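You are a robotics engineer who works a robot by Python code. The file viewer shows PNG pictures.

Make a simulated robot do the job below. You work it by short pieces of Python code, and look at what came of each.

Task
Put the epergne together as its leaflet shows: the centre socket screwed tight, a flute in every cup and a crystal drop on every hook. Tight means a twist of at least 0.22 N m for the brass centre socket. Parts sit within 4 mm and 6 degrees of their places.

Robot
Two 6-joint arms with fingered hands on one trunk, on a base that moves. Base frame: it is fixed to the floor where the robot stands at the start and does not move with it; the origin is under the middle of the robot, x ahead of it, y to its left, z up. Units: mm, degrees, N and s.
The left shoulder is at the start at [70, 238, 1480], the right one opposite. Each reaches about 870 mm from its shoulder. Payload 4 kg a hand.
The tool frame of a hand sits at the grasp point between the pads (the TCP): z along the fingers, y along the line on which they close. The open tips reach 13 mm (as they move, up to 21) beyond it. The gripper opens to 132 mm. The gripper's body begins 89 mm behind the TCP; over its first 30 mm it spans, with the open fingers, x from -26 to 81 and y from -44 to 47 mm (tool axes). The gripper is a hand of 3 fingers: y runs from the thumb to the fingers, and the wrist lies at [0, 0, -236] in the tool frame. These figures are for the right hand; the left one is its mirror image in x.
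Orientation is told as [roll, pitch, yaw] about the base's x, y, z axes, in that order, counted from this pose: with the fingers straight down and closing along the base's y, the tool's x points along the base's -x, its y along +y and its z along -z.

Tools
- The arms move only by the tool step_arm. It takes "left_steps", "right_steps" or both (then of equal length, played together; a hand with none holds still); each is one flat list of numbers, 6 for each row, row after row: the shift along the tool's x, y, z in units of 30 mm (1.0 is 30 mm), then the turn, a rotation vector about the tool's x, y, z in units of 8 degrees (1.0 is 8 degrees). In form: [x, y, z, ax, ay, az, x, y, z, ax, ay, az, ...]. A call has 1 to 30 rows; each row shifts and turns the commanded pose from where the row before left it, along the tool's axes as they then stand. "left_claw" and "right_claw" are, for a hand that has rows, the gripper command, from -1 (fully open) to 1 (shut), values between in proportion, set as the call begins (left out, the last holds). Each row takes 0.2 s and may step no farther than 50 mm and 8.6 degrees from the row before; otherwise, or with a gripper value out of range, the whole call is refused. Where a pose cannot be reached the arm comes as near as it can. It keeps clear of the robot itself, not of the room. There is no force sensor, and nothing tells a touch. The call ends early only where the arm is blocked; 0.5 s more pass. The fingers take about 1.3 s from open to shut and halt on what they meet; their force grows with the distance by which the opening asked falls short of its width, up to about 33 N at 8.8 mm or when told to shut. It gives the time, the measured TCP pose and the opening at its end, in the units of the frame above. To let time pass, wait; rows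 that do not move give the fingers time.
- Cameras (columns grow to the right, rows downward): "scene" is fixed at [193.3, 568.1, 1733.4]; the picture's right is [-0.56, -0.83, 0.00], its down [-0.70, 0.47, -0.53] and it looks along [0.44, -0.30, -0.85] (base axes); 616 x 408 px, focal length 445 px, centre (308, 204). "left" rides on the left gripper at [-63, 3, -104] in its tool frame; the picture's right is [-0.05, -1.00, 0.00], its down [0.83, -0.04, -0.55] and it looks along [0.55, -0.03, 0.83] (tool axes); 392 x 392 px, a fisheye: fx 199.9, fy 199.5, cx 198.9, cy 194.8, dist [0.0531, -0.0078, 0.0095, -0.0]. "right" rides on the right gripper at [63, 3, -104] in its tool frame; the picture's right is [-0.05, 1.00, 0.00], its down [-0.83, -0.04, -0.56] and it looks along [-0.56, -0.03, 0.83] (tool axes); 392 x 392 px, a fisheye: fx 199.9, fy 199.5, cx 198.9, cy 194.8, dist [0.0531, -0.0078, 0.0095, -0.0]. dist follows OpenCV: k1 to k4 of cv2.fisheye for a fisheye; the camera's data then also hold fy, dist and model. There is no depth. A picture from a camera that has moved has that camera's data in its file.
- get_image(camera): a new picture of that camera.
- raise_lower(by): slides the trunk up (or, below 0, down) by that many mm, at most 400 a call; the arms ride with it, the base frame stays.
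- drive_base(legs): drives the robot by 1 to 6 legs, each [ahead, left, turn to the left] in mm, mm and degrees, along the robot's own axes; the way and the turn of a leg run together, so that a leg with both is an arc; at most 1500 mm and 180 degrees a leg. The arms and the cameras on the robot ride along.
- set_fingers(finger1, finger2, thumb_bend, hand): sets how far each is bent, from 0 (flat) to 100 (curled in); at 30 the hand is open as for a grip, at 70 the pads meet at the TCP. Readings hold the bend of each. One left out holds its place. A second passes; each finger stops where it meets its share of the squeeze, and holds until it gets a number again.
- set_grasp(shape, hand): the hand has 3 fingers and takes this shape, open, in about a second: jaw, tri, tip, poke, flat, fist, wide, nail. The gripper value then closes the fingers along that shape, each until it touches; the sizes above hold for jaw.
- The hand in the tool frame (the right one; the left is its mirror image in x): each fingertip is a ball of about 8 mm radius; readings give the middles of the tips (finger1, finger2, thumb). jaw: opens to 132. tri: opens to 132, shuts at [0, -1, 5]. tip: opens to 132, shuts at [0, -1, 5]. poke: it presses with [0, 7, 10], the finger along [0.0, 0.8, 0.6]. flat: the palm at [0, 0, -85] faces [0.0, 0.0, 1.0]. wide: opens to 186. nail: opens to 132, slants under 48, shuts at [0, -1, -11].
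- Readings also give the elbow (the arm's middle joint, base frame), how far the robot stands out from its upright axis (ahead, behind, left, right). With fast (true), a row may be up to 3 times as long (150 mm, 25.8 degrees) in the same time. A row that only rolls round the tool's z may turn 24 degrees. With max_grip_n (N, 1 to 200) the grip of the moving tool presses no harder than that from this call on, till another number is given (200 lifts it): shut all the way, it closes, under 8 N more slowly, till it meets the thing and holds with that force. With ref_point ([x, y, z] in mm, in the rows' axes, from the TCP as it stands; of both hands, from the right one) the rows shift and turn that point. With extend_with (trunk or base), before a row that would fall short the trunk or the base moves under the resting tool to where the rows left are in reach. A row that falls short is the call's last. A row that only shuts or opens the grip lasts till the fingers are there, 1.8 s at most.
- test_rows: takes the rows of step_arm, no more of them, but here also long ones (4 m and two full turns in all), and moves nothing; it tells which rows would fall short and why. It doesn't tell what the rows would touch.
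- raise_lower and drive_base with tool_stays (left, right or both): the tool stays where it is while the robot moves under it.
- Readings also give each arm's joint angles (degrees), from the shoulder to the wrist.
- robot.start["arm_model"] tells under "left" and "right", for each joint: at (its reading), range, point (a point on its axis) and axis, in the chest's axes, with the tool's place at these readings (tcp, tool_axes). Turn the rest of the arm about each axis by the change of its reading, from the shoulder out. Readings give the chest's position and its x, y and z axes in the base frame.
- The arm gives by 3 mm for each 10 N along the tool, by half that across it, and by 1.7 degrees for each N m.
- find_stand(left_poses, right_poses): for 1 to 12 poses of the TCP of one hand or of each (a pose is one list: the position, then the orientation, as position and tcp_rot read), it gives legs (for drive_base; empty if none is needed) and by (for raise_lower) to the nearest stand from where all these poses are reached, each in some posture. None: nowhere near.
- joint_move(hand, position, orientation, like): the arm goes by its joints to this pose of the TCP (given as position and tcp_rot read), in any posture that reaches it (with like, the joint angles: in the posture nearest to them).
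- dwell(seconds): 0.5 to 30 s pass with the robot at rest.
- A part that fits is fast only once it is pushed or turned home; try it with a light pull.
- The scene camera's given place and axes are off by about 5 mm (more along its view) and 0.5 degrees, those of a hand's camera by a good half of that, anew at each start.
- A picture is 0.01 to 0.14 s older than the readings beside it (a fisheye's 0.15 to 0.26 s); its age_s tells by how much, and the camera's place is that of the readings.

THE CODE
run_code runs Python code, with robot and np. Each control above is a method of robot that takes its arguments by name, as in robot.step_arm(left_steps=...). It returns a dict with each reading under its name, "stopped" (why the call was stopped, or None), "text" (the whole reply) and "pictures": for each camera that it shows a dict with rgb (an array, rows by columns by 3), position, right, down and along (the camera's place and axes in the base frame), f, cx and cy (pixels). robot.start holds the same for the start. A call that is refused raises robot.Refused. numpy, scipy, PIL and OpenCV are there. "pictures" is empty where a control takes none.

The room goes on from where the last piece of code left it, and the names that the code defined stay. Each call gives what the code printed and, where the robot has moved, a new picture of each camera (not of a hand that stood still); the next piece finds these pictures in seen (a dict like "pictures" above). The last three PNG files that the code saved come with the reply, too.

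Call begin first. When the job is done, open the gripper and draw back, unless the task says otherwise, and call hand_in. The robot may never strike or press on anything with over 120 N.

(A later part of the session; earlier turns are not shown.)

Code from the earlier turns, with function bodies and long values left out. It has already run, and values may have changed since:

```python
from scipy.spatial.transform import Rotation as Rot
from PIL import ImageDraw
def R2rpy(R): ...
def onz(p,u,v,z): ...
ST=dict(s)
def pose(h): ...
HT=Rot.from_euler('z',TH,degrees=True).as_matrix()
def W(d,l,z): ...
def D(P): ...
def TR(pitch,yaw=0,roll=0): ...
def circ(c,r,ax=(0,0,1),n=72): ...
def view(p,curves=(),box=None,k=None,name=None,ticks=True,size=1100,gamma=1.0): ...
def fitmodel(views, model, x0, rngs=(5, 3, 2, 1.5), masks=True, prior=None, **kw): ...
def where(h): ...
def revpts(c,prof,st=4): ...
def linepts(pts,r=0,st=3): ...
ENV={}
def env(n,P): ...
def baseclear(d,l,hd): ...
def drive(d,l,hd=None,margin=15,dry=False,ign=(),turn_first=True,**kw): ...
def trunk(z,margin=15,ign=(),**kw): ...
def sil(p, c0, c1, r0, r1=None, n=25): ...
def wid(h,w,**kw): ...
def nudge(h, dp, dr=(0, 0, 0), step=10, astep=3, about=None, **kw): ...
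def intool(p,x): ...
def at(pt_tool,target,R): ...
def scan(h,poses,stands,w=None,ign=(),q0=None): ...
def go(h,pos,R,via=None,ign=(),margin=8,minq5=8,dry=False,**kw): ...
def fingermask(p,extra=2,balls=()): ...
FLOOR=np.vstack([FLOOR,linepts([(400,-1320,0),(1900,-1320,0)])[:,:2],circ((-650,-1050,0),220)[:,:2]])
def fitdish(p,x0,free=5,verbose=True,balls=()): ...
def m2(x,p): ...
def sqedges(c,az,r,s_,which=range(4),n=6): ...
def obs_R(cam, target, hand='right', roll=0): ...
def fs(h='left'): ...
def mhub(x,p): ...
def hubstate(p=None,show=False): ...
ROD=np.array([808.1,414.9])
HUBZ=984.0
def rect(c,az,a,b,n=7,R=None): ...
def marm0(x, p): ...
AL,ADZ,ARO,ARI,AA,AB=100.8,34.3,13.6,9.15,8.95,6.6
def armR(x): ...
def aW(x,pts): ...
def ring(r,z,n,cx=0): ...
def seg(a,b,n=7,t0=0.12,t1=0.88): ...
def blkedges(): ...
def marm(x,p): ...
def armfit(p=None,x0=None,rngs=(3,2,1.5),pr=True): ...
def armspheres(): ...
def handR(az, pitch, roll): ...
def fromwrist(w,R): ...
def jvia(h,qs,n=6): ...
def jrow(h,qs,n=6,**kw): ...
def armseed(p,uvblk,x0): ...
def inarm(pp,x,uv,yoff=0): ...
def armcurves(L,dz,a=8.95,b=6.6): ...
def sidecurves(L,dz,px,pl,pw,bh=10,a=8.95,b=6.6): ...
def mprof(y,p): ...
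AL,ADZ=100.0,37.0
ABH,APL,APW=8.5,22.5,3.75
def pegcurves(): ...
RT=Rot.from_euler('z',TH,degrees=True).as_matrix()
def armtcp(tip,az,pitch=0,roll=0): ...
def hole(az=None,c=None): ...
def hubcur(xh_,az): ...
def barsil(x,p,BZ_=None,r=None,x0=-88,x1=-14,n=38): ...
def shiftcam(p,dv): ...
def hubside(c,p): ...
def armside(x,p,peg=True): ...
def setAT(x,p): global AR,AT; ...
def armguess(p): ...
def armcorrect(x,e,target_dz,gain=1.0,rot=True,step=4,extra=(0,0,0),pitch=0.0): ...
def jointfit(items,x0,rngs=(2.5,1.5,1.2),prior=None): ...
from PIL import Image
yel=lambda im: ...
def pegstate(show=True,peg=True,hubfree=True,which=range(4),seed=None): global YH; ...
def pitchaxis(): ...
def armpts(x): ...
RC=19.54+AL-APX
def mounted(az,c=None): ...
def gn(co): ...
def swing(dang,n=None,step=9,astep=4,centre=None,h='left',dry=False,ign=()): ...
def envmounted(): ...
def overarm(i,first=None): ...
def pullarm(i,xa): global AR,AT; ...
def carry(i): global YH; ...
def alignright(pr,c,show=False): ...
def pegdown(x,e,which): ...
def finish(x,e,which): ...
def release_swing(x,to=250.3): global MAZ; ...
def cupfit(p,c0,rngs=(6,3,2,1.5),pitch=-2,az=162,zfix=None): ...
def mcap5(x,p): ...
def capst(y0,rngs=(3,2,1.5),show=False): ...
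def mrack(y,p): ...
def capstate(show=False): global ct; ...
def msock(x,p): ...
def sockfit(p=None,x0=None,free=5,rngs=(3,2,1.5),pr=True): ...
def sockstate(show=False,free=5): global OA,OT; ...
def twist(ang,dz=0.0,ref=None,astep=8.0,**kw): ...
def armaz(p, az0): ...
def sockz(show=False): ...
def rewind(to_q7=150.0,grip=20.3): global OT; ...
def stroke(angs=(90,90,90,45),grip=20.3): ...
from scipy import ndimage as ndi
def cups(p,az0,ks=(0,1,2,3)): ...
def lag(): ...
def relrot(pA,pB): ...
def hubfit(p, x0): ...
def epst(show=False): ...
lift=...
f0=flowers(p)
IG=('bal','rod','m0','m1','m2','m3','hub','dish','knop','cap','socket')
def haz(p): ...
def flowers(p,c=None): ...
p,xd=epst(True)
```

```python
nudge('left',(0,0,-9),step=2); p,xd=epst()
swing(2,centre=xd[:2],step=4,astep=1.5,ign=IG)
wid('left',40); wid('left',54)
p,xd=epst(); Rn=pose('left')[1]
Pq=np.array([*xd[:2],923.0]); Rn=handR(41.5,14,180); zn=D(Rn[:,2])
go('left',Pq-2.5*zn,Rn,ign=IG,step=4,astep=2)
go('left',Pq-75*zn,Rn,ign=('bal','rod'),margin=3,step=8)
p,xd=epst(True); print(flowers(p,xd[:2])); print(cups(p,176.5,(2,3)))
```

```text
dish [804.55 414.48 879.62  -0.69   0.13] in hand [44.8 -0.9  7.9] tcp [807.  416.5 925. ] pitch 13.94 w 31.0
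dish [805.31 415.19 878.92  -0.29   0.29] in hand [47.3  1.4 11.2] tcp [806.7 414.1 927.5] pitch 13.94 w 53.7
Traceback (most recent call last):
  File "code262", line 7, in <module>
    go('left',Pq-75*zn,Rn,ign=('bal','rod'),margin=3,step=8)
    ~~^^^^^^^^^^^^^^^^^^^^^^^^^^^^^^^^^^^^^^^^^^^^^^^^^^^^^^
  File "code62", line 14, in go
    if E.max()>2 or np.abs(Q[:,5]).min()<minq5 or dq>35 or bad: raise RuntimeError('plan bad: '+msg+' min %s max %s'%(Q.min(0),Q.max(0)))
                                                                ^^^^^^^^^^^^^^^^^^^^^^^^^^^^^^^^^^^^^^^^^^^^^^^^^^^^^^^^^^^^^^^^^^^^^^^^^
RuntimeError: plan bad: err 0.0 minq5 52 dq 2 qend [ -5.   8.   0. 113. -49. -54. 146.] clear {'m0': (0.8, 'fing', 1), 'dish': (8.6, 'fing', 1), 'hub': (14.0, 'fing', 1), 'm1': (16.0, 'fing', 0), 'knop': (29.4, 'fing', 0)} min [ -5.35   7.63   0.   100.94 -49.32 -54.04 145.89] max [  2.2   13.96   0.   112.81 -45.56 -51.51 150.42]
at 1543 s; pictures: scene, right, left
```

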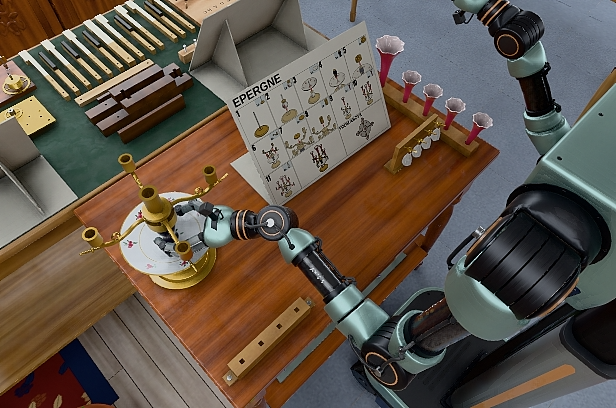

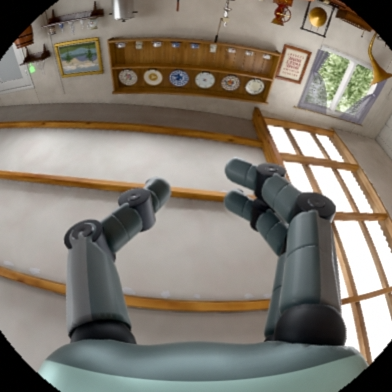

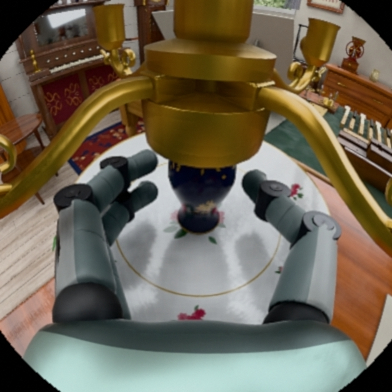

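```python
p,xd=epst(); print(haz(p),flowers(p,xd[:2]))
xd=fitdish(p,[*ROD,879.5,0,0],free=3)
ROD=np.array(xd[:2]) if isinstance(ROD,np.ndarray) else list(xd[:2])
for az in (174,175.5,177): print(cups(p,az,(2,3)))
MAZ=[176.5,266.5,356.5,86.5]; envmounted()
go('left',Pq-75*zn+[0,0,-3],Rn,ign=('bal','rod'),margin=2,step=8,dry=True)
```

```text
dish [805.45 414.9  879.28   0.05   0.55] in hand [42.8 -0.5 14.1] tcp [802.8 413.1 924.2] pitch 14.12 w 53.7
41.71702007212567 [[216.46  77.35]
 [325.64  85.52]]
left dish [805.23 414.7  880.03   0.     0.  ] n 47 38 med 0.19
{2: (195.82, 277510547.9, 26590433.7)}
{2: (196.14, 226058.2, 22514.9)}
{2: (195.86, 17491.2, 2685.5)}
err 0.0 minq5 52 dq 2 qend [ -5.   8.   0. 112. -50. -54. 146.] clear {'m0': (4.3, 'fing', 0), 'dish': (7.0, 'fing', 1), 'm1': (14.5, 'fing', 0), 'hub': (15.4, 'fing', 1), 'knop': (29.9, 'fing', 0)}
at 1544 s; pictures: scene
```

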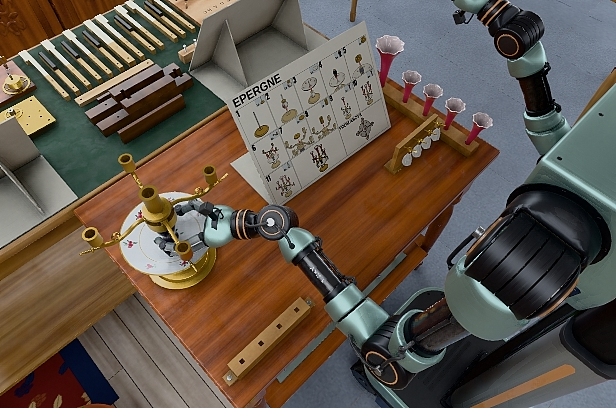

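```python
go('left',Pq-75*zn+[0,0,-3],Rn,ign=('bal','rod'),margin=2,step=6)
p1=fs()
go('left',Pq-135*zn+[0,0,5],Rn,step=12)
p2=fs()
go('left',Pq-135*zn+[0,0,130],handR(41.5,20,180),step=20)
p3=fs()
for p in (p1,p2,p3): xd=fitdish(p,[*ROD,879.5,0,0],free=3)
view(p2,name='a.png',size=1000); view(p3,name='b.png',size=1000)
print(cups(p3,175,(0,1,2,3)))
```

```text
left dish [806.33 415.19 879.73   0.     0.  ] n 99 58 med 0.29
left dish [805.85 414.4  879.79   0.     0.  ] n 112 82 med 0.27
left dish [806.14 414.99 881.12   0.     0.  ] n 90 65 med 0.20
{0: (206.5, 171.9, 1120.4), 1: (161.01, 126.3, 1064.3), 2: (185.33, 187.0, 993.4), 3: (145.12, 125547.9, -61321.9)}
at 1552 s; pictures: scene, left, a.png, b.png
```

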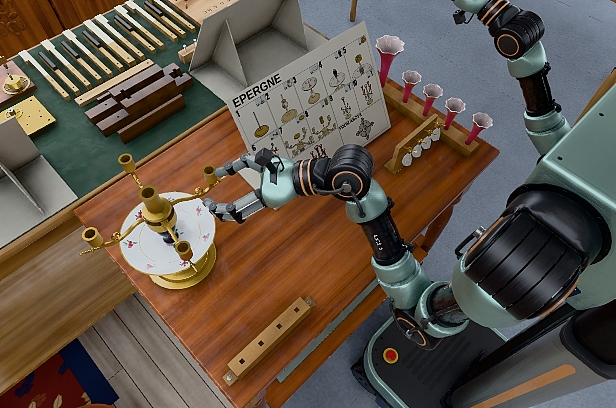

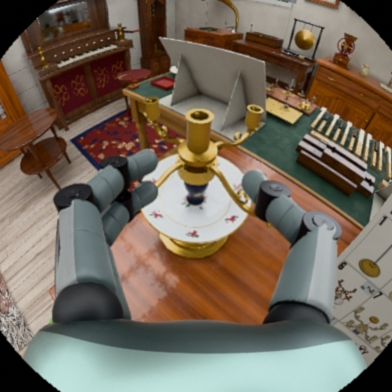

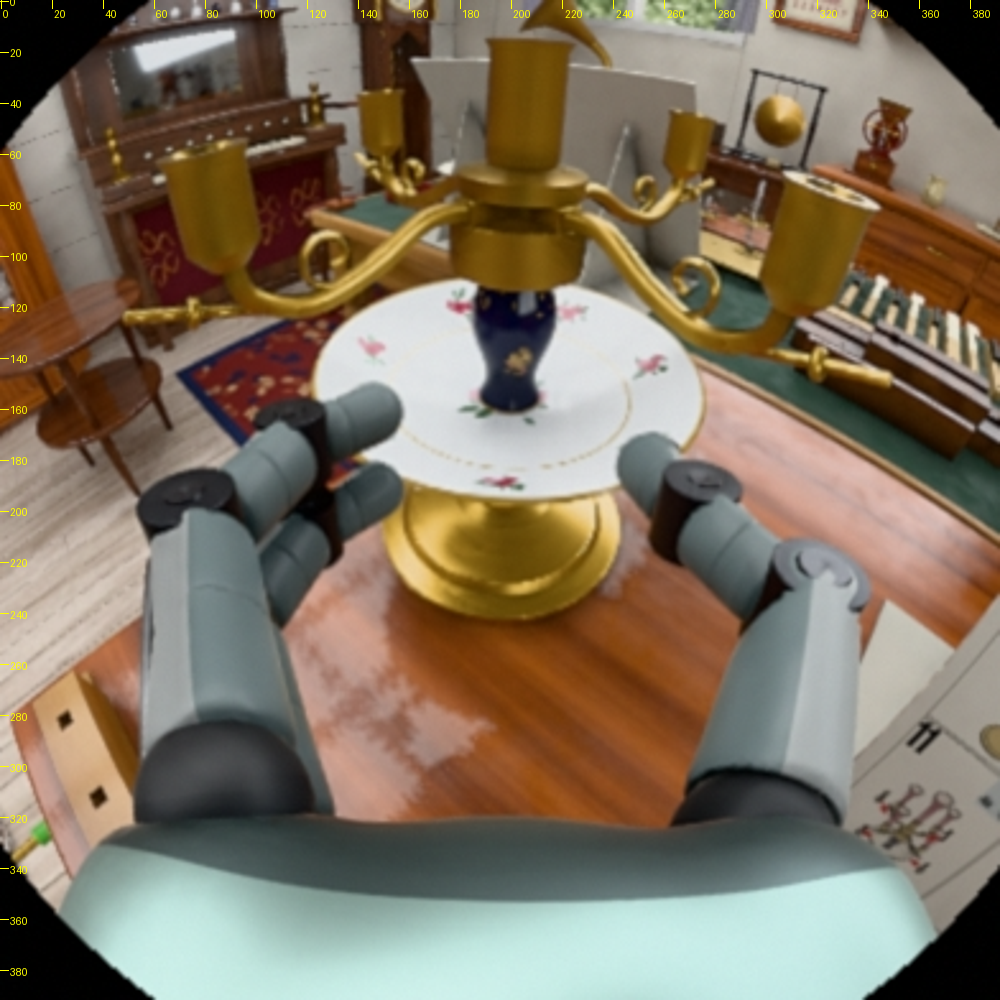

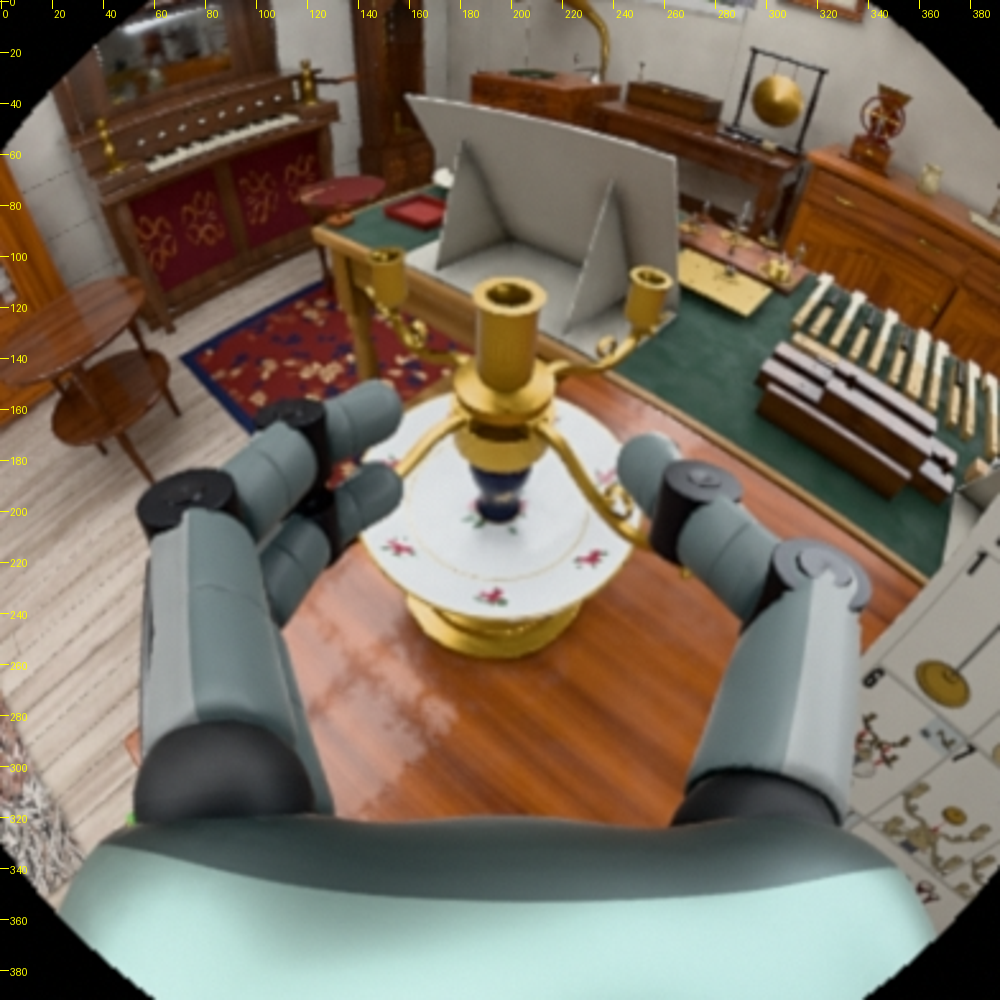

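```python
ROD=np.array([806.0,414.8]); print(RC,HUBZ,ABH,ADZ,ARO,ARI)
```

```text
121.03999999999999 984.0 8.5 37.0 13.6 9.15
at 1552 s; pictures: none, as the robot has not moved
```

```python
def cupc(k,az=None,c=None,r=120.5,z=1030.0):
    az=(AZ0 if az is None else az)+90*k; c=ROD if c is None else c
    return np.array([c[0]+r*np.cos(np.radians(az)),c[1]+r*np.sin(np.radians(az)),z])
def cupsil(c,p):
    return sil(p,W(*(c-[0,0,29])),W(*(c-[0,0,5])),11.2,n=14)
def pinpts(k,az=None,rs=(139,157),zs=(980.5,987.5)):
    return np.array([cupc(k,az,r=r,z=z) for r,z in zip(rs,zs)])
for p in (p2,p1,p3):
    q=dict(p); q['mask']=fingermask(p)
    y=fitmodel([q],lambda y,p:sum([cupsil(cupc(k,y[0]),p) for k in range(4)],[]),[173.0],rngs=(5,3,2,1.5))
AZ0=float(y[0]); AZ0=173.0
cur=[]
for k in range(4): cur+=cupsil(cupc(k),p2)+[circ(W(*cupc(k)),13.6),np.array([W(*x) for x in pinpts(k)])]
view(p2,cur,(30,10,370,180),name='a.png',size=1500)
```

```text
fit [172.56] sd [0.08] n 99 med 0.62
fit [172.73] sd [0.07] n 72 med 0.57
fit [172.55] sd [0.12] n 51 med 0.46
at 1552 s; pictures: a.png
```

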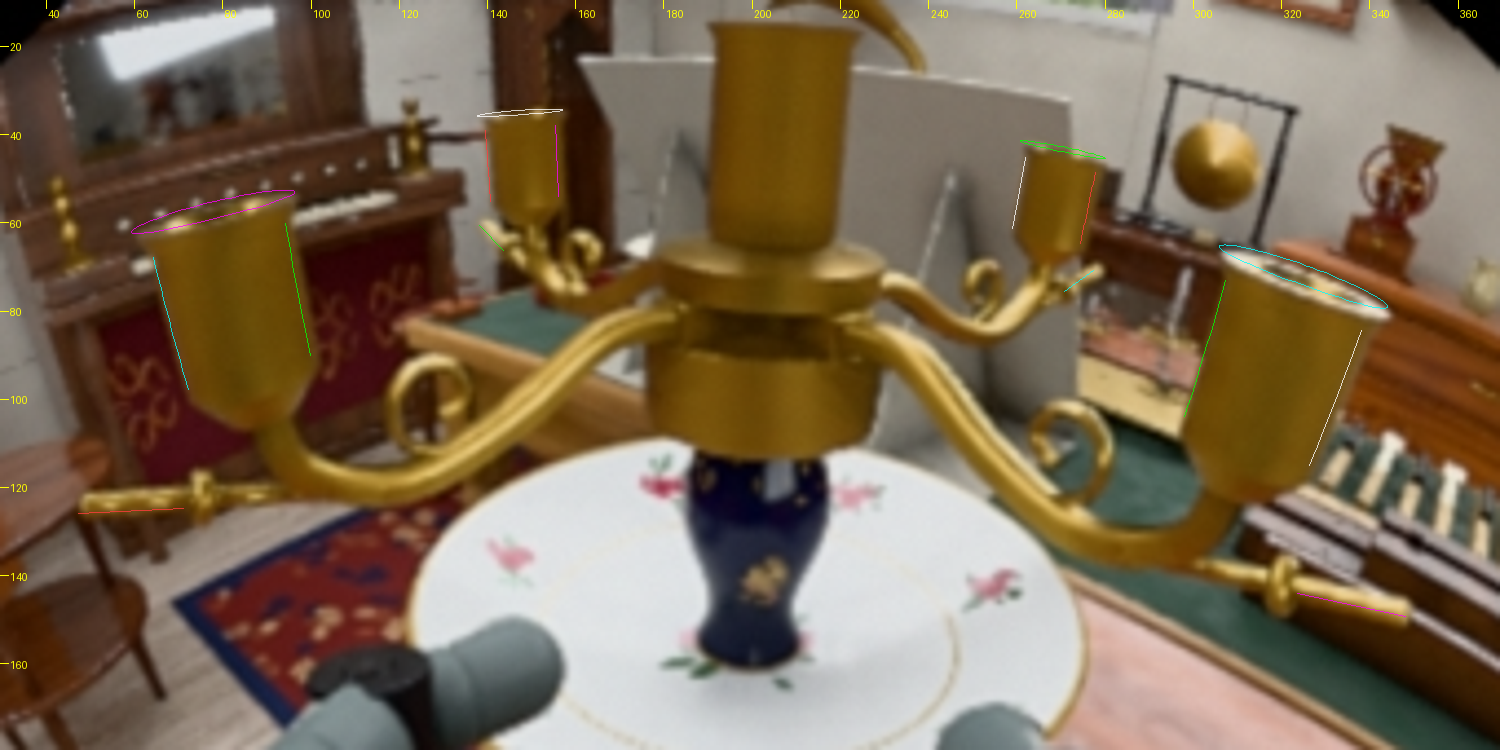

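```python
AZ0=172.6; MAZ=[AZ0+90*k for k in range(4)]; envmounted()
for k in ('rod','foot','knop','dish','bal','hub','cap','socket'):
    X=ENV[k].data.copy(); c=(X[:,:2].min(0)+X[:,:2].max(0))/2; X[:,:2]+=ROD-c; env(k,X)
SP=[(8.3,0),(9.1,32),(10.6,50),(12.9,68),(17,86),(20,92),(28,103)]
BP=[(9.3,0),(10.3,40),(12.5,70),(15.9,100),(20,130),(27,150),(39,172)]
def fakeflutes(on=True):
    for k in range(5): ENV.pop('f%d'%k,None)
    if on:
        for k in range(4): env('f%d'%k,revpts(cupc(k,z=1005),SP))
        env('f4',revpts([*ROD,1030],BP))
fakeflutes()
print('left stands',[(s,round(baseclear(*s))) for s in [(225,0,0),(232,-50,0),(232,-100,0),(205,-60,-10),(190,-40,-15),(180,0,-20),(170,20,-28)]])
Ph=cupc(2,r=146,z=942)
for az in (50,57,64,72,82):
  for pitch in (10,20,30,40):
    print(az,pitch,end=' '); scan('left',[(Ph,handR(az,pitch,180))],[(225,-80,0,1200)],w=36,q0=[20,10,0,60,-70,-60,150])
```

```text
left stands [((225, 0, 0), 27), ((232, -50, 0), 20), ((232, -100, 0), 20), ((205, -60, -10), 14), ((190, -40, -15), 15), ((180, 0, -20), 14), ((170, 20, -28), -1)]
50 10 (225, -80, 0, 1200) err 0 [ 31.   8.   0.  71. -60. -52. 156.] [ 31.   8.   0.  71. -60. -52. 156.] minq5 52 {'m1': (-12.5, 'hand'), 'm2': (-6.3, 'fing'), 'f1': (11.5, 'hand'), 'dish': (12.8, 'fing'), 'leaflet': (14.1, 'hand'), 'f2': (38.8, 'fing'), 'hub': (39.5, 'fing')}
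50 20 (225, -80, 0, 1200) err 0 [ 34.   9.   0.  73. -45. -60. 144.] [ 34.   9.   0.  73. -45. -60. 144.] minq5 60 {'m2': (-8.8, 'fing'), 'm1': (-2.7, 'hand'), 'f1': (1.5, 'hand'), 'dish': (15.9, 'fing'), 'leaflet': (30.7, 'hand'), 'f2': (33.9, 'fing'), 'hub': (39.4, 'fing')}
50 30 (225, -80, 0, 1200) err 0 [ 38.  11.   0.  72. -34. -68. 137.] [ 38.  11.   0.  72. -34. -68. 137.] minq5 68 {'m2': (-8.9, 'fing'), 'f1': (-3.9, 'hand'), 'm1': (-1.7, 'hand'), 'dish': (18.1, 'fing'), 'f2': (22.4, 'cam'), 'hub': (38.6, 'fing')}
50 40 (225, -80, 0, 1200) err 0 [ 44.  13.   0.  69. -24. -76. 132.] [ 44.  13.   0.  69. -24. -76. 132.] minq5 76 {'f1': (-22.6, 'hand'), 'm2': (-3.9, 'fing'), 'f2': (2.9, 'cam'), 'm1': (12.6, 'arm'), 'dish': (19.6, 'fing'), 'hub': (39.7, 'fing')}
57 10 (225, -80, 0, 1200) err 0 [ 36.   5.   0.  63. -68. -58. 162.] [ 36.   5.   0.  63. -68. -58. 162.] minq5 58 {'leaflet': (-12.2, 'hand'), 'm2': (-3.6, 'fing'), 'dish': (12.7, 'fing'), 'm1': (13.1, 'hand'), 'f1': (32.8, 'hand'), 'f2': (38.7, 'fing'), 'hub': (42.6, 'fing')}
57 20 (225, -80, 0, 1200) err 0 [ 39.   6.   0.  66. -53. -64. 151.] [ 39.   6.   0.  66. -53. -64. 151.] minq5 64 {'m2': (-7.1, 'fing'), 'leaflet': (5.7, 'hand'), 'dish': (15.7, 'fing'), 'm1': (19.0, 'arm'), 'f1': (24.6, 'hand'), 'f2': (34.1, 'fing'), 'hub': (43.1, 'fing')}
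57 30 (225, -80, 0, 1200) err 0 [ 42.   8.   0.  66. -41. -71. 144.] [ 42.   8.   0.  66. -41. -71. 144.] minq5 71 {'m2': (-7.7, 'fing'), 'dish': (17.7, 'fing'), 'f1': (18.4, 'hand'), 'm1': (19.1, 'hand'), 'leaflet': (23.6, 'hand'), 'f2': (25.4, 'cam'), 'hub': (42.1, 'fing')}
57 40 (225, -80, 0, 1200) err 0 [ 47.  10.   0.  63. -31. -78. 139.] [ 47.  10.   0.  63. -31. -78. 139.] minq5 78 {'m2': (-8.7, 'fing'), 'f1': (-1.2, 'hand'), 'f2': (6.1, 'cam'), 'dish': (19.1, 'fing'), 'm1': (20.4, 'arm'), 'hub': (42.7, 'fing'), 'leaflet': (43.2, 'hand')}
64 10 (225, -80, 0, 1200) err 0 [ 42.   3.   0.  53. -74. -64. 169.] [ 42.   3.   0.  53. -74. -64. 169.] minq5 64 {'leaflet': (-37.9, 'hand'), 'm2': (-0.6, 'fing'), 'dish': (12.9, 'fing'), 'm1': (36.9, 'arm'), 'f2': (38.8, 'fing')}
64 20 (225, -80, 0, 1200) err 0 [ 44.   4.   0.  57. -60. -68. 158.] [ 44.   4.   0.  57. -60. -68. 158.] minq5 68 {'leaflet': (-18.9, 'hand'), 'm2': (-4.8, 'fing'), 'dish': (15.6, 'fing'), 'm1': (31.7, 'arm'), 'f2': (34.3, 'fing')}
64 30 (225, -80, 0, 1200) err 0 [ 47.   6.   0.  58. -47. -74. 151.] [ 47.   6.   0.  58. -47. -74. 151.] minq5 74 {'m2': (-8.8, 'fing'), 'leaflet': (1.0, 'hand'), 'dish': (17.6, 'fing'), 'f2': (28.6, 'fing'), 'm1': (34.9, 'arm'), 'f1': (37.7, 'arm')}
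64 40 (225, -80, 0, 1200) err 0 [ 52.   8.   0.  56. -36. -79. 146.] [ 52.   8.   0.  56. -36. -79. 146.] minq5 79 {'m2': (-8.9, 'fing'), 'f2': (9.2, 'cam'), 'f1': (14.3, 'arm'), 'dish': (18.7, 'fing'), 'leaflet': (26.7, 'hand'), 'm1': (29.7, 'arm')}
72 10 (225, -80, 0, 1200) err 10 [ 48.   2.   0.  45. -75. -70. 172.] [ 48.   2.   0.  45. -75. -70. 172.] minq5 70 {'leaflet': (-43.9, 'arm'), 'm2': (1.7, 'fing'), 'dish': (13.2, 'fing'), 'f2': (39.4, 'fing')}
72 20 (225, -80, 0, 1200) err 0 [ 52.   3.   0.  43. -66. -73. 168.] [ 52.   3.   0.  43. -66. -73. 168.] minq5 73 {'leaflet': (-44.5, 'hand'), 'm2': (-1.2, 'fing'), 'dish': (15.9, 'fing'), 'f2': (35.1, 'fing')}
72 30 (225, -80, 0, 1200) err 0 [ 54.   5.   0.  45. -53. -77. 161.] [ 54.   5.   0.  45. -53. -77. 161.] minq5 77 {'leaflet': (-22.3, 'hand'), 'm2': (-4.6, 'fing'), 'dish': (17.8, 'fing'), 'f2': (29.8, 'fing')}
72 40 (225, -80, 0, 1200) err 0 [ 58.   7.   0.  44. -42. -81. 156.] [ 58.   7.   0.  44. -42. -81. 156.] minq5 81 {'m2': (-7.3, 'fing'), 'f2': (12.5, 'cam'), 'leaflet': (14.2, 'hand'), 'dish': (18.8, 'fing'), 'f1': (23.9, 'arm'), 'm1': (40.7, 'arm')}
82 10 (225, -80, 0, 1200) err 31 [ 52.   2.   0.  39. -74. -76. 172.] [ 52.   2.   0.  39. -74. -76. 172.] minq5 76 {'leaflet': (-43.5, 'arm'), 'm2': (5.3, 'fing'), 'dish': (14.2, 'fing'), 'f2': (39.9, 'fing')}
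82 20 (225, -80, 0, 1200) err 18 [ 57.   2.   0.  35. -66. -78. 172.] [ 57.   2.   0.  35. -66. -78. 172.] minq5 78 {'leaflet': (-39.7, 'arm'), 'm2': (3.0, 'fing'), 'dish': (17.0, 'fing'), 'f2': (36.3, 'fing')}
82 30 (225, -80, 0, 1200) err 8 [ 63.   4.   0.  28. -57. -80. 172.] [ 63.   4.   0.  28. -57. -80. 172.] minq5 80 {'leaflet': (-23.4, 'hand'), 'm2': (0.3, 'fing'), 'dish': (18.5, 'fing'), 'f2': (31.3, 'fing')}
82 40 (225, -80, 0, 1200) err 3 [ 72.   5.   0.  17. -48. -79. 172.] [ 72.   5.   0.  17. -48. -79. 172.] minq5 79 {'m2': (-3.0, 'fing'), 'leaflet': (13.7, 'hand'), 'f2': (16.6, 'cam'), 'dish': (19.3, 'fing'), 'f1': (23.0, 'arm')}
at 1552 s; pictures: none, as the robot has not moved
```

```python
fakeflutes(False)
jrow('left',[[10,8,0,125,-20,-45,100]]); trunk(1474); drive(213,21,0)
jrow('left',[[25,12,0,90,0,-85,70]]); where('left')
Rs=TR(0,-10,0); print(R2rpy(HT.T@Rs))
go('left',[*ROD,1100],Rs,dry=True)
```

```text
base d 200 l -50 heading 0.0 chest z 1473
base d 215 l 21 heading -0.1 chest z 1472
left dlz [ 857.   373.9 1110.4] rpy [ 22.9 -23.9 -23.1] w 53.7 q [24.3, 11.7, 0.0, 91.5, -0.7, -85.4, 69.9]
[  0.   0. -10.]
err 0.0 minq5 89 dq 4 qend [  40.   20.    0.   68.   16. -109.   72.] clear {}
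at 1561 s; pictures: scene, right, left
```

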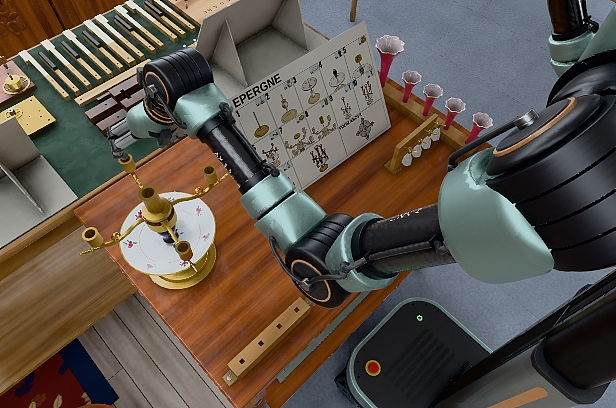

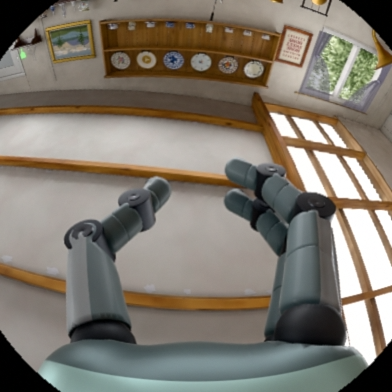

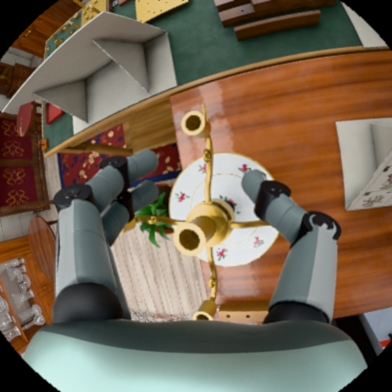

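```python
wid('left',42)
Rs=TR(0,0,0)
go('left',[*ROD,1100],Rs,step=15)
p=fs(); xs=fitmodel([p],msock,[*ROD,1055.3,0,0],rngs=(4,2,1.5)); print(cups(p,AZ0))
OT=np.array([-0.7,1.2,-17.0]); OA=np.array([0,0,-1.0])
go('left',at(OT,[*xs[:2],1055.3],Rs),Rs,step=8,ign=('socket','rod'),margin=3)
twist(3,0,[0,1,0],astep=3)
for i in range(2):
    e,x,xd,p=sockstate(True,free=3)
    er=OT-np.array([-0.7,1.2,-17.0])
    if np.abs(er).max()<0.6: break
    nudge('left',RT.T@p['R']@er if False else D(p['R']@er),step=2)
```

```text
fit [ 805.04  415.05 1052.29   -2.62    2.23] sd [0.41 0.1  1.03 2.06 1.94] n 111 med 0.27
{0: (174.27, 221.5, 930.3), 1: (172.92, 118.5, 1032.2), 3: (172.6, 119.4, 1030.3)}
socket top [ 805.82  414.56 1055.03] tilt [0. 0.] dish [806.07 414.52 879.29] foot rel. rod top [ -0.24   0.04 -12.86] in hand [ -0.35   2.07 -16.71] tcp z 1038.3 q7 77.9
socket top [ 805.1   414.89 1055.17] tilt [0. 0.] dish [805.34 414.86 879.4 ] foot rel. rod top [ -0.24   0.03 -12.83] in hand [ -1.28   1.18 -17.04] tcp z 1038.1 q7 77.9
at 1569 s; pictures: scene, left, a.png
```

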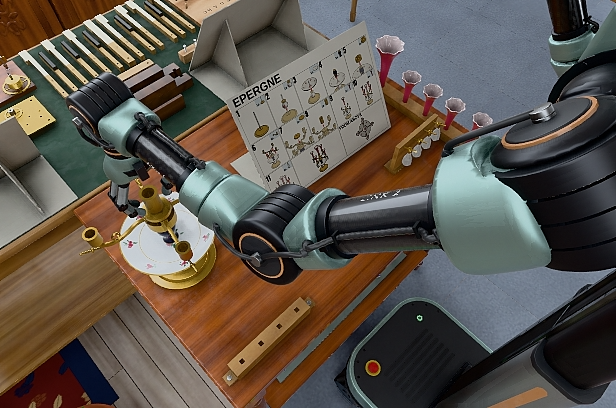

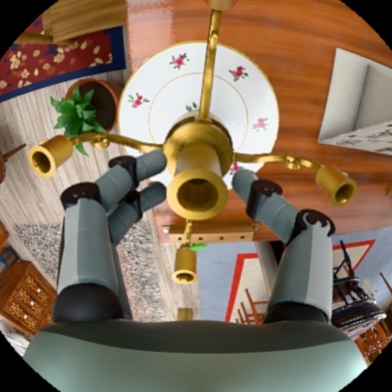

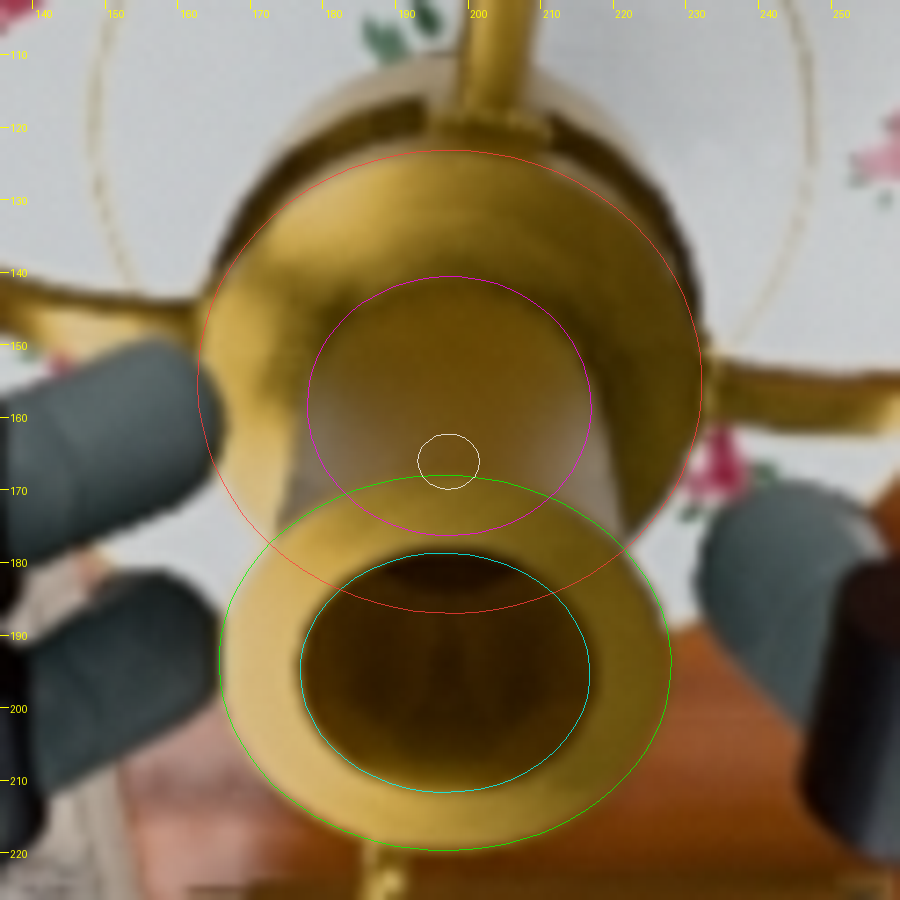

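```python
ref=np.array([OT[0],OT[1],0])
q0=ST['left_joint angles'][6]; y0=ST['left_tcp_rot'][2]; tot=0
for i in range(2):
    twist(3,0,ref,astep=3); tot+=3; print('free',lag())
pF=fs()
wid('left',26); wid('left',15.5,max_grip_n=33); print('gripped',lag(),ST['left_width'])
for i in range(4):
    twist(4,0,ref,astep=2); tot+=4; print('loaded',lag())
pA=fs()
wid('left',42); print('released',lag()); pB=fs()
for i in range(2):
    twist(3,0,ref,astep=3); tot+=3; print('free',lag())
print('spring-back',np.degrees(Rot.from_matrix(pB['R']@pA['R'].T).as_rotvec()),pB['P']-pA['P'])
for p in (pF,pB): print(cups(p,AZ0-0.5,(1,2,3)),flowers(p)[:,0].round(1))
view(pB,name='a.png',size=900)
```

```text
free q7 lag 0.00 yaw lag 0.10
free q7 lag 0.00 yaw lag 0.10
gripped q7 lag 0.10 yaw lag 0.20 23.0
loaded q7 lag 0.40 yaw lag 0.60
loaded q7 lag 1.00 yaw lag 1.20
loaded q7 lag 0.80 yaw lag 0.90
loaded q7 lag 0.50 yaw lag 0.60
released q7 lag 0.20 yaw lag 0.30
free q7 lag 0.20 yaw lag 0.40
free q7 lag 0.10 yaw lag 0.10
spring-back [-0.1  -0.27 -0.23] [ 1.49 -0.03 -0.05]
{1: (172.81, 119.5, 1029.8), 3: (171.99, 117.0, 1032.9)} [ 15.4  65.2 219.9 273.2 325.3]
{1: (166.33, 143.1, 1007.8), 3: (172.1, 121.0, 1033.5)} [ 14.7  65.  272.  324. ]
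at 1579 s; pictures: scene, left, a.png
```

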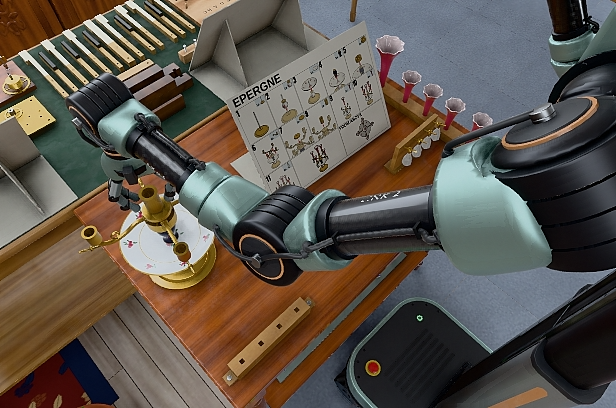

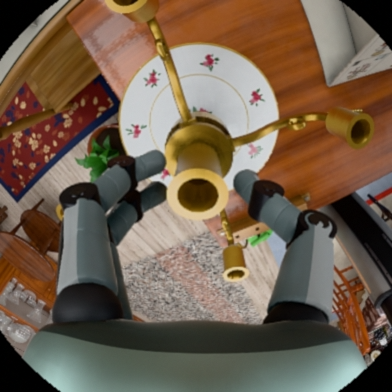

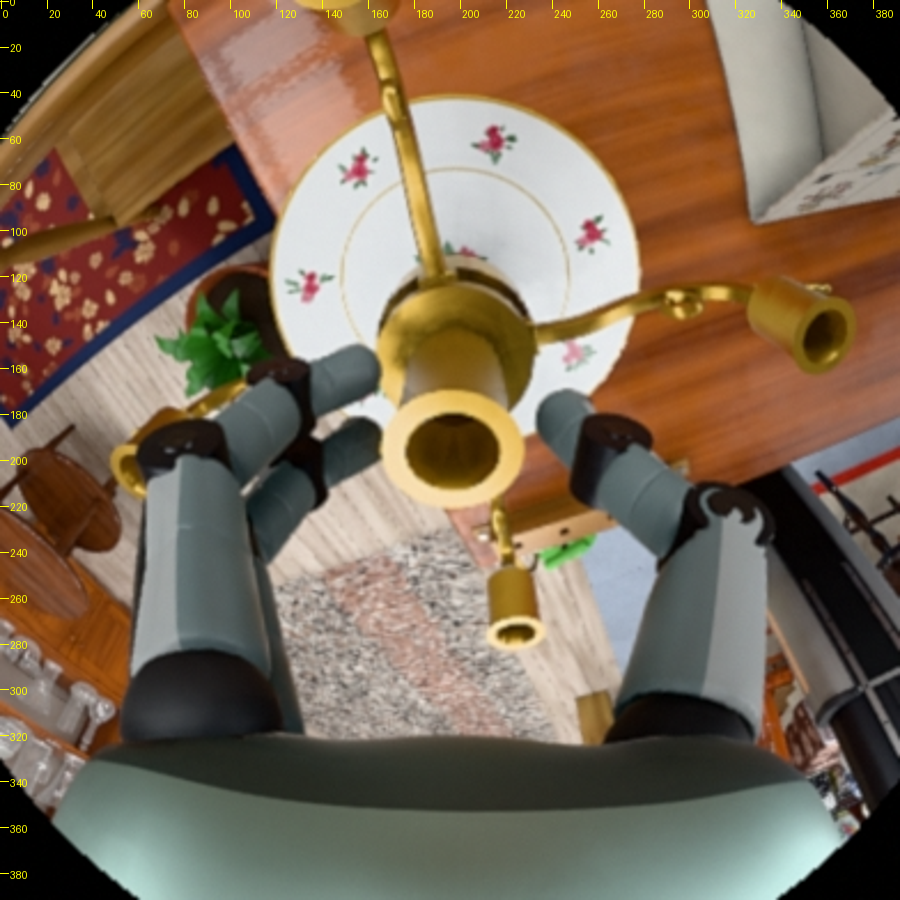

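```python
nudge('left',(0,0,45),step=10)
go('left',[ROD[0]-35,ROD[1],1125],TR(-5,-45,0),step=15)
VV=[]
p=fs(); VV.append(p)
go('left',[ROD[0]-35,ROD[1],1125],TR(-5,30,0),step=15,astep=8)
p=fs(); VV.append(p)
for p in VV: p['mask']=fingermask(p)
def mcups(y,p): return sum([cupsil(cupc(k,y[2],y[:2]),p) for k in range(4)],[])
def mrims(y,p): return sum([[circ(W(*cupc(k,y[2],y[:2],y[3],y[4])),13.6,n=36),circ(W(*cupc(k,y[2],y[:2],y[3],y[4])),9.15,n=24)] for k in range(4)],[])+msock([*y[:2],1055.3,0,0],p)
best=[]
for a0 in (167,168.5,170,171.5):
    y=fitmodel(VV,mrims,[*ROD,a0,120,1030],rngs=(3,2,1.5)); best.append(y)
view(VV[0],mrims(best[1],VV[0]),(40,0,350,280),name='a.png',size=1100); view(VV[1],mrims(best[1],VV[1]),(40,0,350,280),name='b.png',size=1100)
```

```text
fit [ 806.4   415.16  168.38  120.6  1029.16] sd [0.07 0.08 0.05 0.43 0.82] n 416 med 0.41
fit [ 806.4   415.17  168.37  120.71 1029.06] sd [0.07 0.08 0.05 0.43 0.85] n 413 med 0.41
fit [ 806.17  415.01  170.67  120.32 1029.41] sd [0.06 0.06 0.03 0.23 0.44] n 540 med 0.31
fit [ 806.17  415.02  170.67  120.33 1029.38] sd [0.06 0.06 0.03 0.23 0.44] n 539 med 0.31
at 1585 s; pictures: scene, left, a.png, b.png
```

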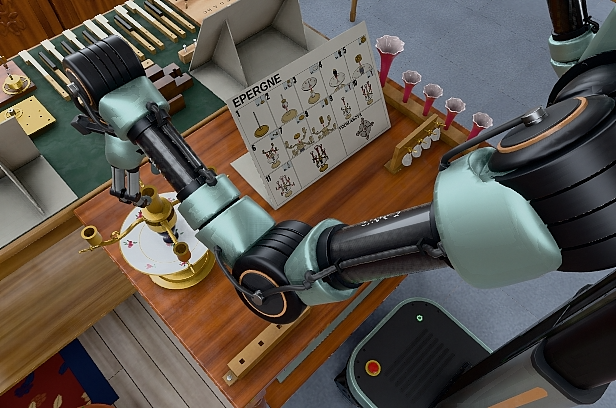

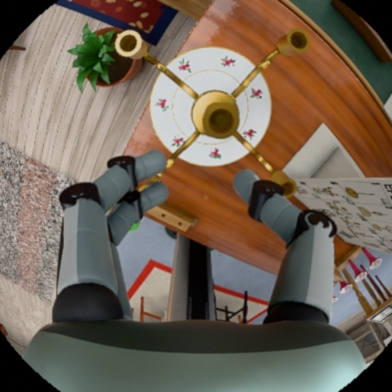

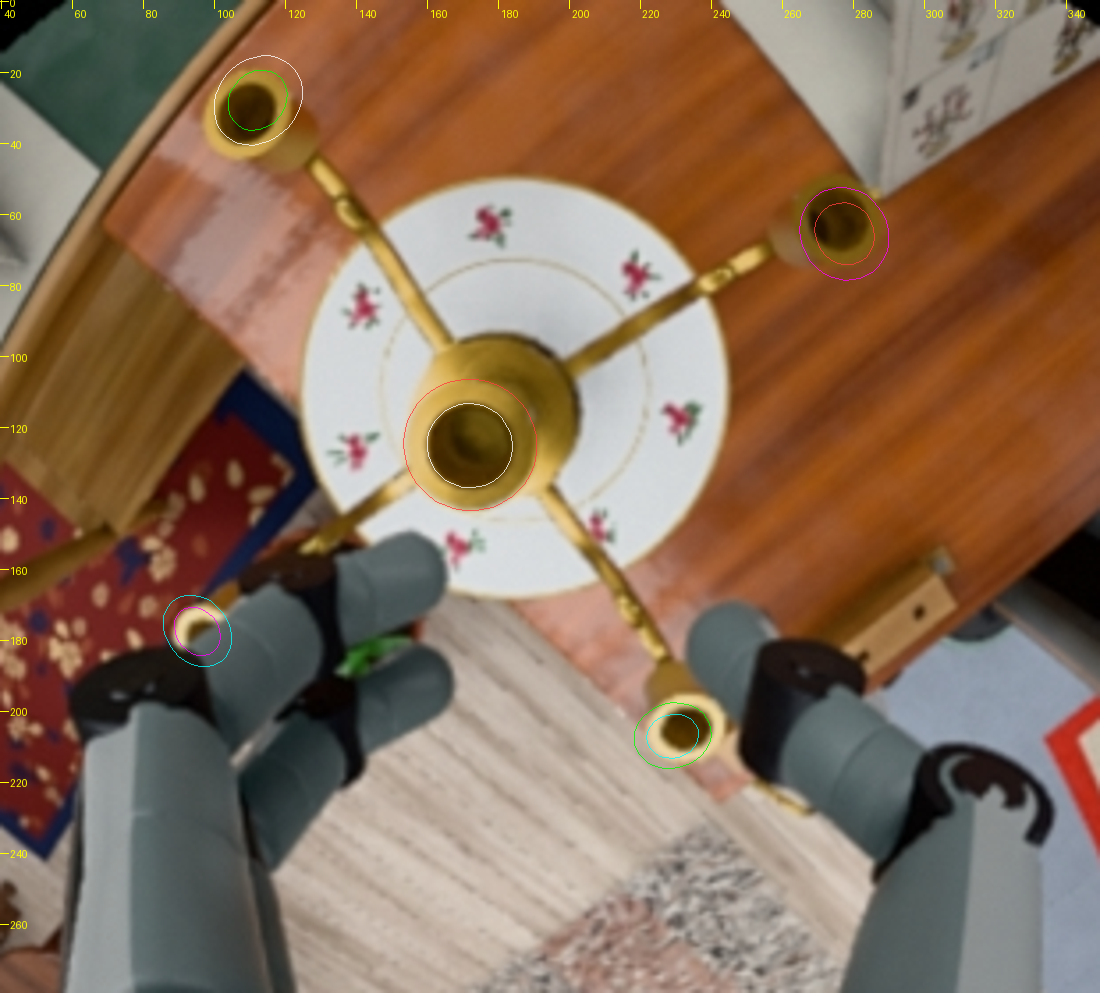

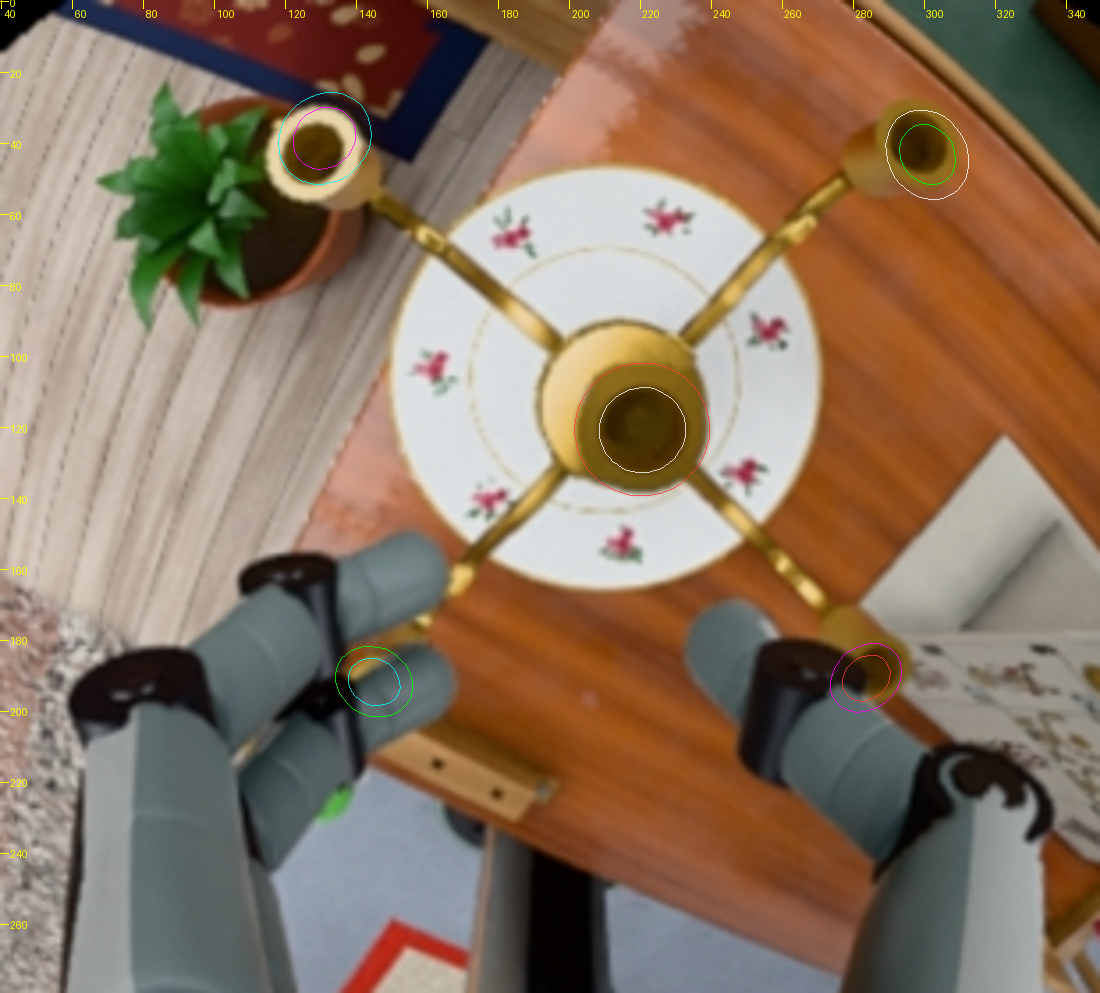

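```python
AZ0=170.67; ROD=np.array([806.2,415.0]); MAZ=[AZ0+90*k for k in range(4)]; envmounted()
jrow('left',[[10,8,0,125,-10,-45,100]])
jrow('right',[[5,9,0,138,0,-35,0],[5,9,0,138,0,-35,90]],n=12,astep=8)
go('right',[600,-520,1330],handR(-70,25,0),dry=True)
print(np.percentile(FLOOR,[0,100],axis=0))
```

```text
err 31.6 minq5 37 dq 16 qend [  -6.   63.    0.  139.   -8. -115.  172.] clear {} | right hand would fall short: row 2, 3, 4, 5, 6, 7 (row 2: joint 3 at its end (1 is at the shoulder); short by 44.0 mm and 10.0 degrees; the last pose is in reach with the trunk moved by -150.0 mm; with extend_with the robot looks for a place from which the row
[[ -869.99 -1519.99]
 [ 1989.99  1150.  ]]
at 1595 s; pictures: scene, right, left
```

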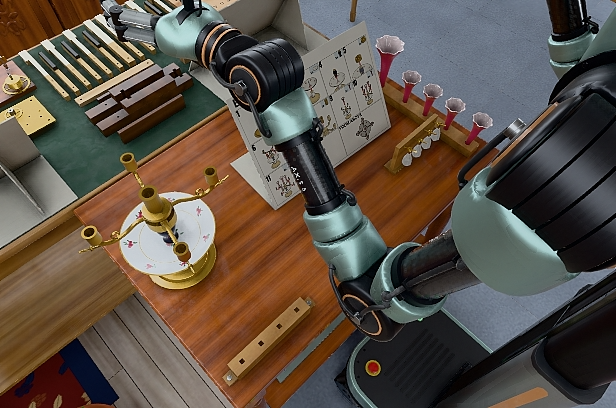

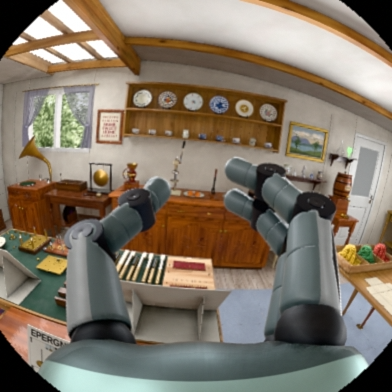

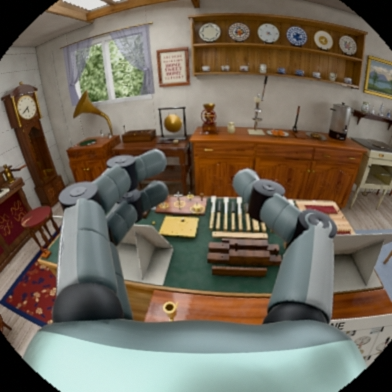

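```python
q=[5,35,0,110,-20,-70,90]
jrow('right',[q]); where('right')
pr=fs('right')
cur=[]
for (d,l,hd) in [(215,-400,0),(215,-800,0),(215,-1100,0)]:
    cur.append(np.array([W(d+a,l+b,0) for a,b in linepts([(-235,-212,0),(235,-212,0),(235,212,0),(-235,212,0),(-235,-212,0)],st=30)[:,:2]]))
view(pr,cur,name='a.png',size=1100)
I=Image.new('RGB',(700,700),'white'); dr=ImageDraw.Draw(I)
f=lambda d,l:(350-l/4.5,520-d/4.5)
for d,l in FLOOR[::3]: x,y=f(d,l); dr.point((x,y),fill=(0,0,0))
for d in range(-500,2000,500): dr.text(f(d,1500),str(d),fill=(255,0,0))
for l in range(-1500,1501,500): dr.text(f(-700,l),str(l),fill=(255,0,0))
I.save('b.png')
```

```text
right dlz [ 792.  -521.5 1225.2] rpy [  66.4   30.5 -148.1] w 34.1 q [4.5, 36.6, 0.0, 110.2, -18.8, -69.9, 90.7]
at 1598 s; pictures: scene, right, a.png, b.png
```

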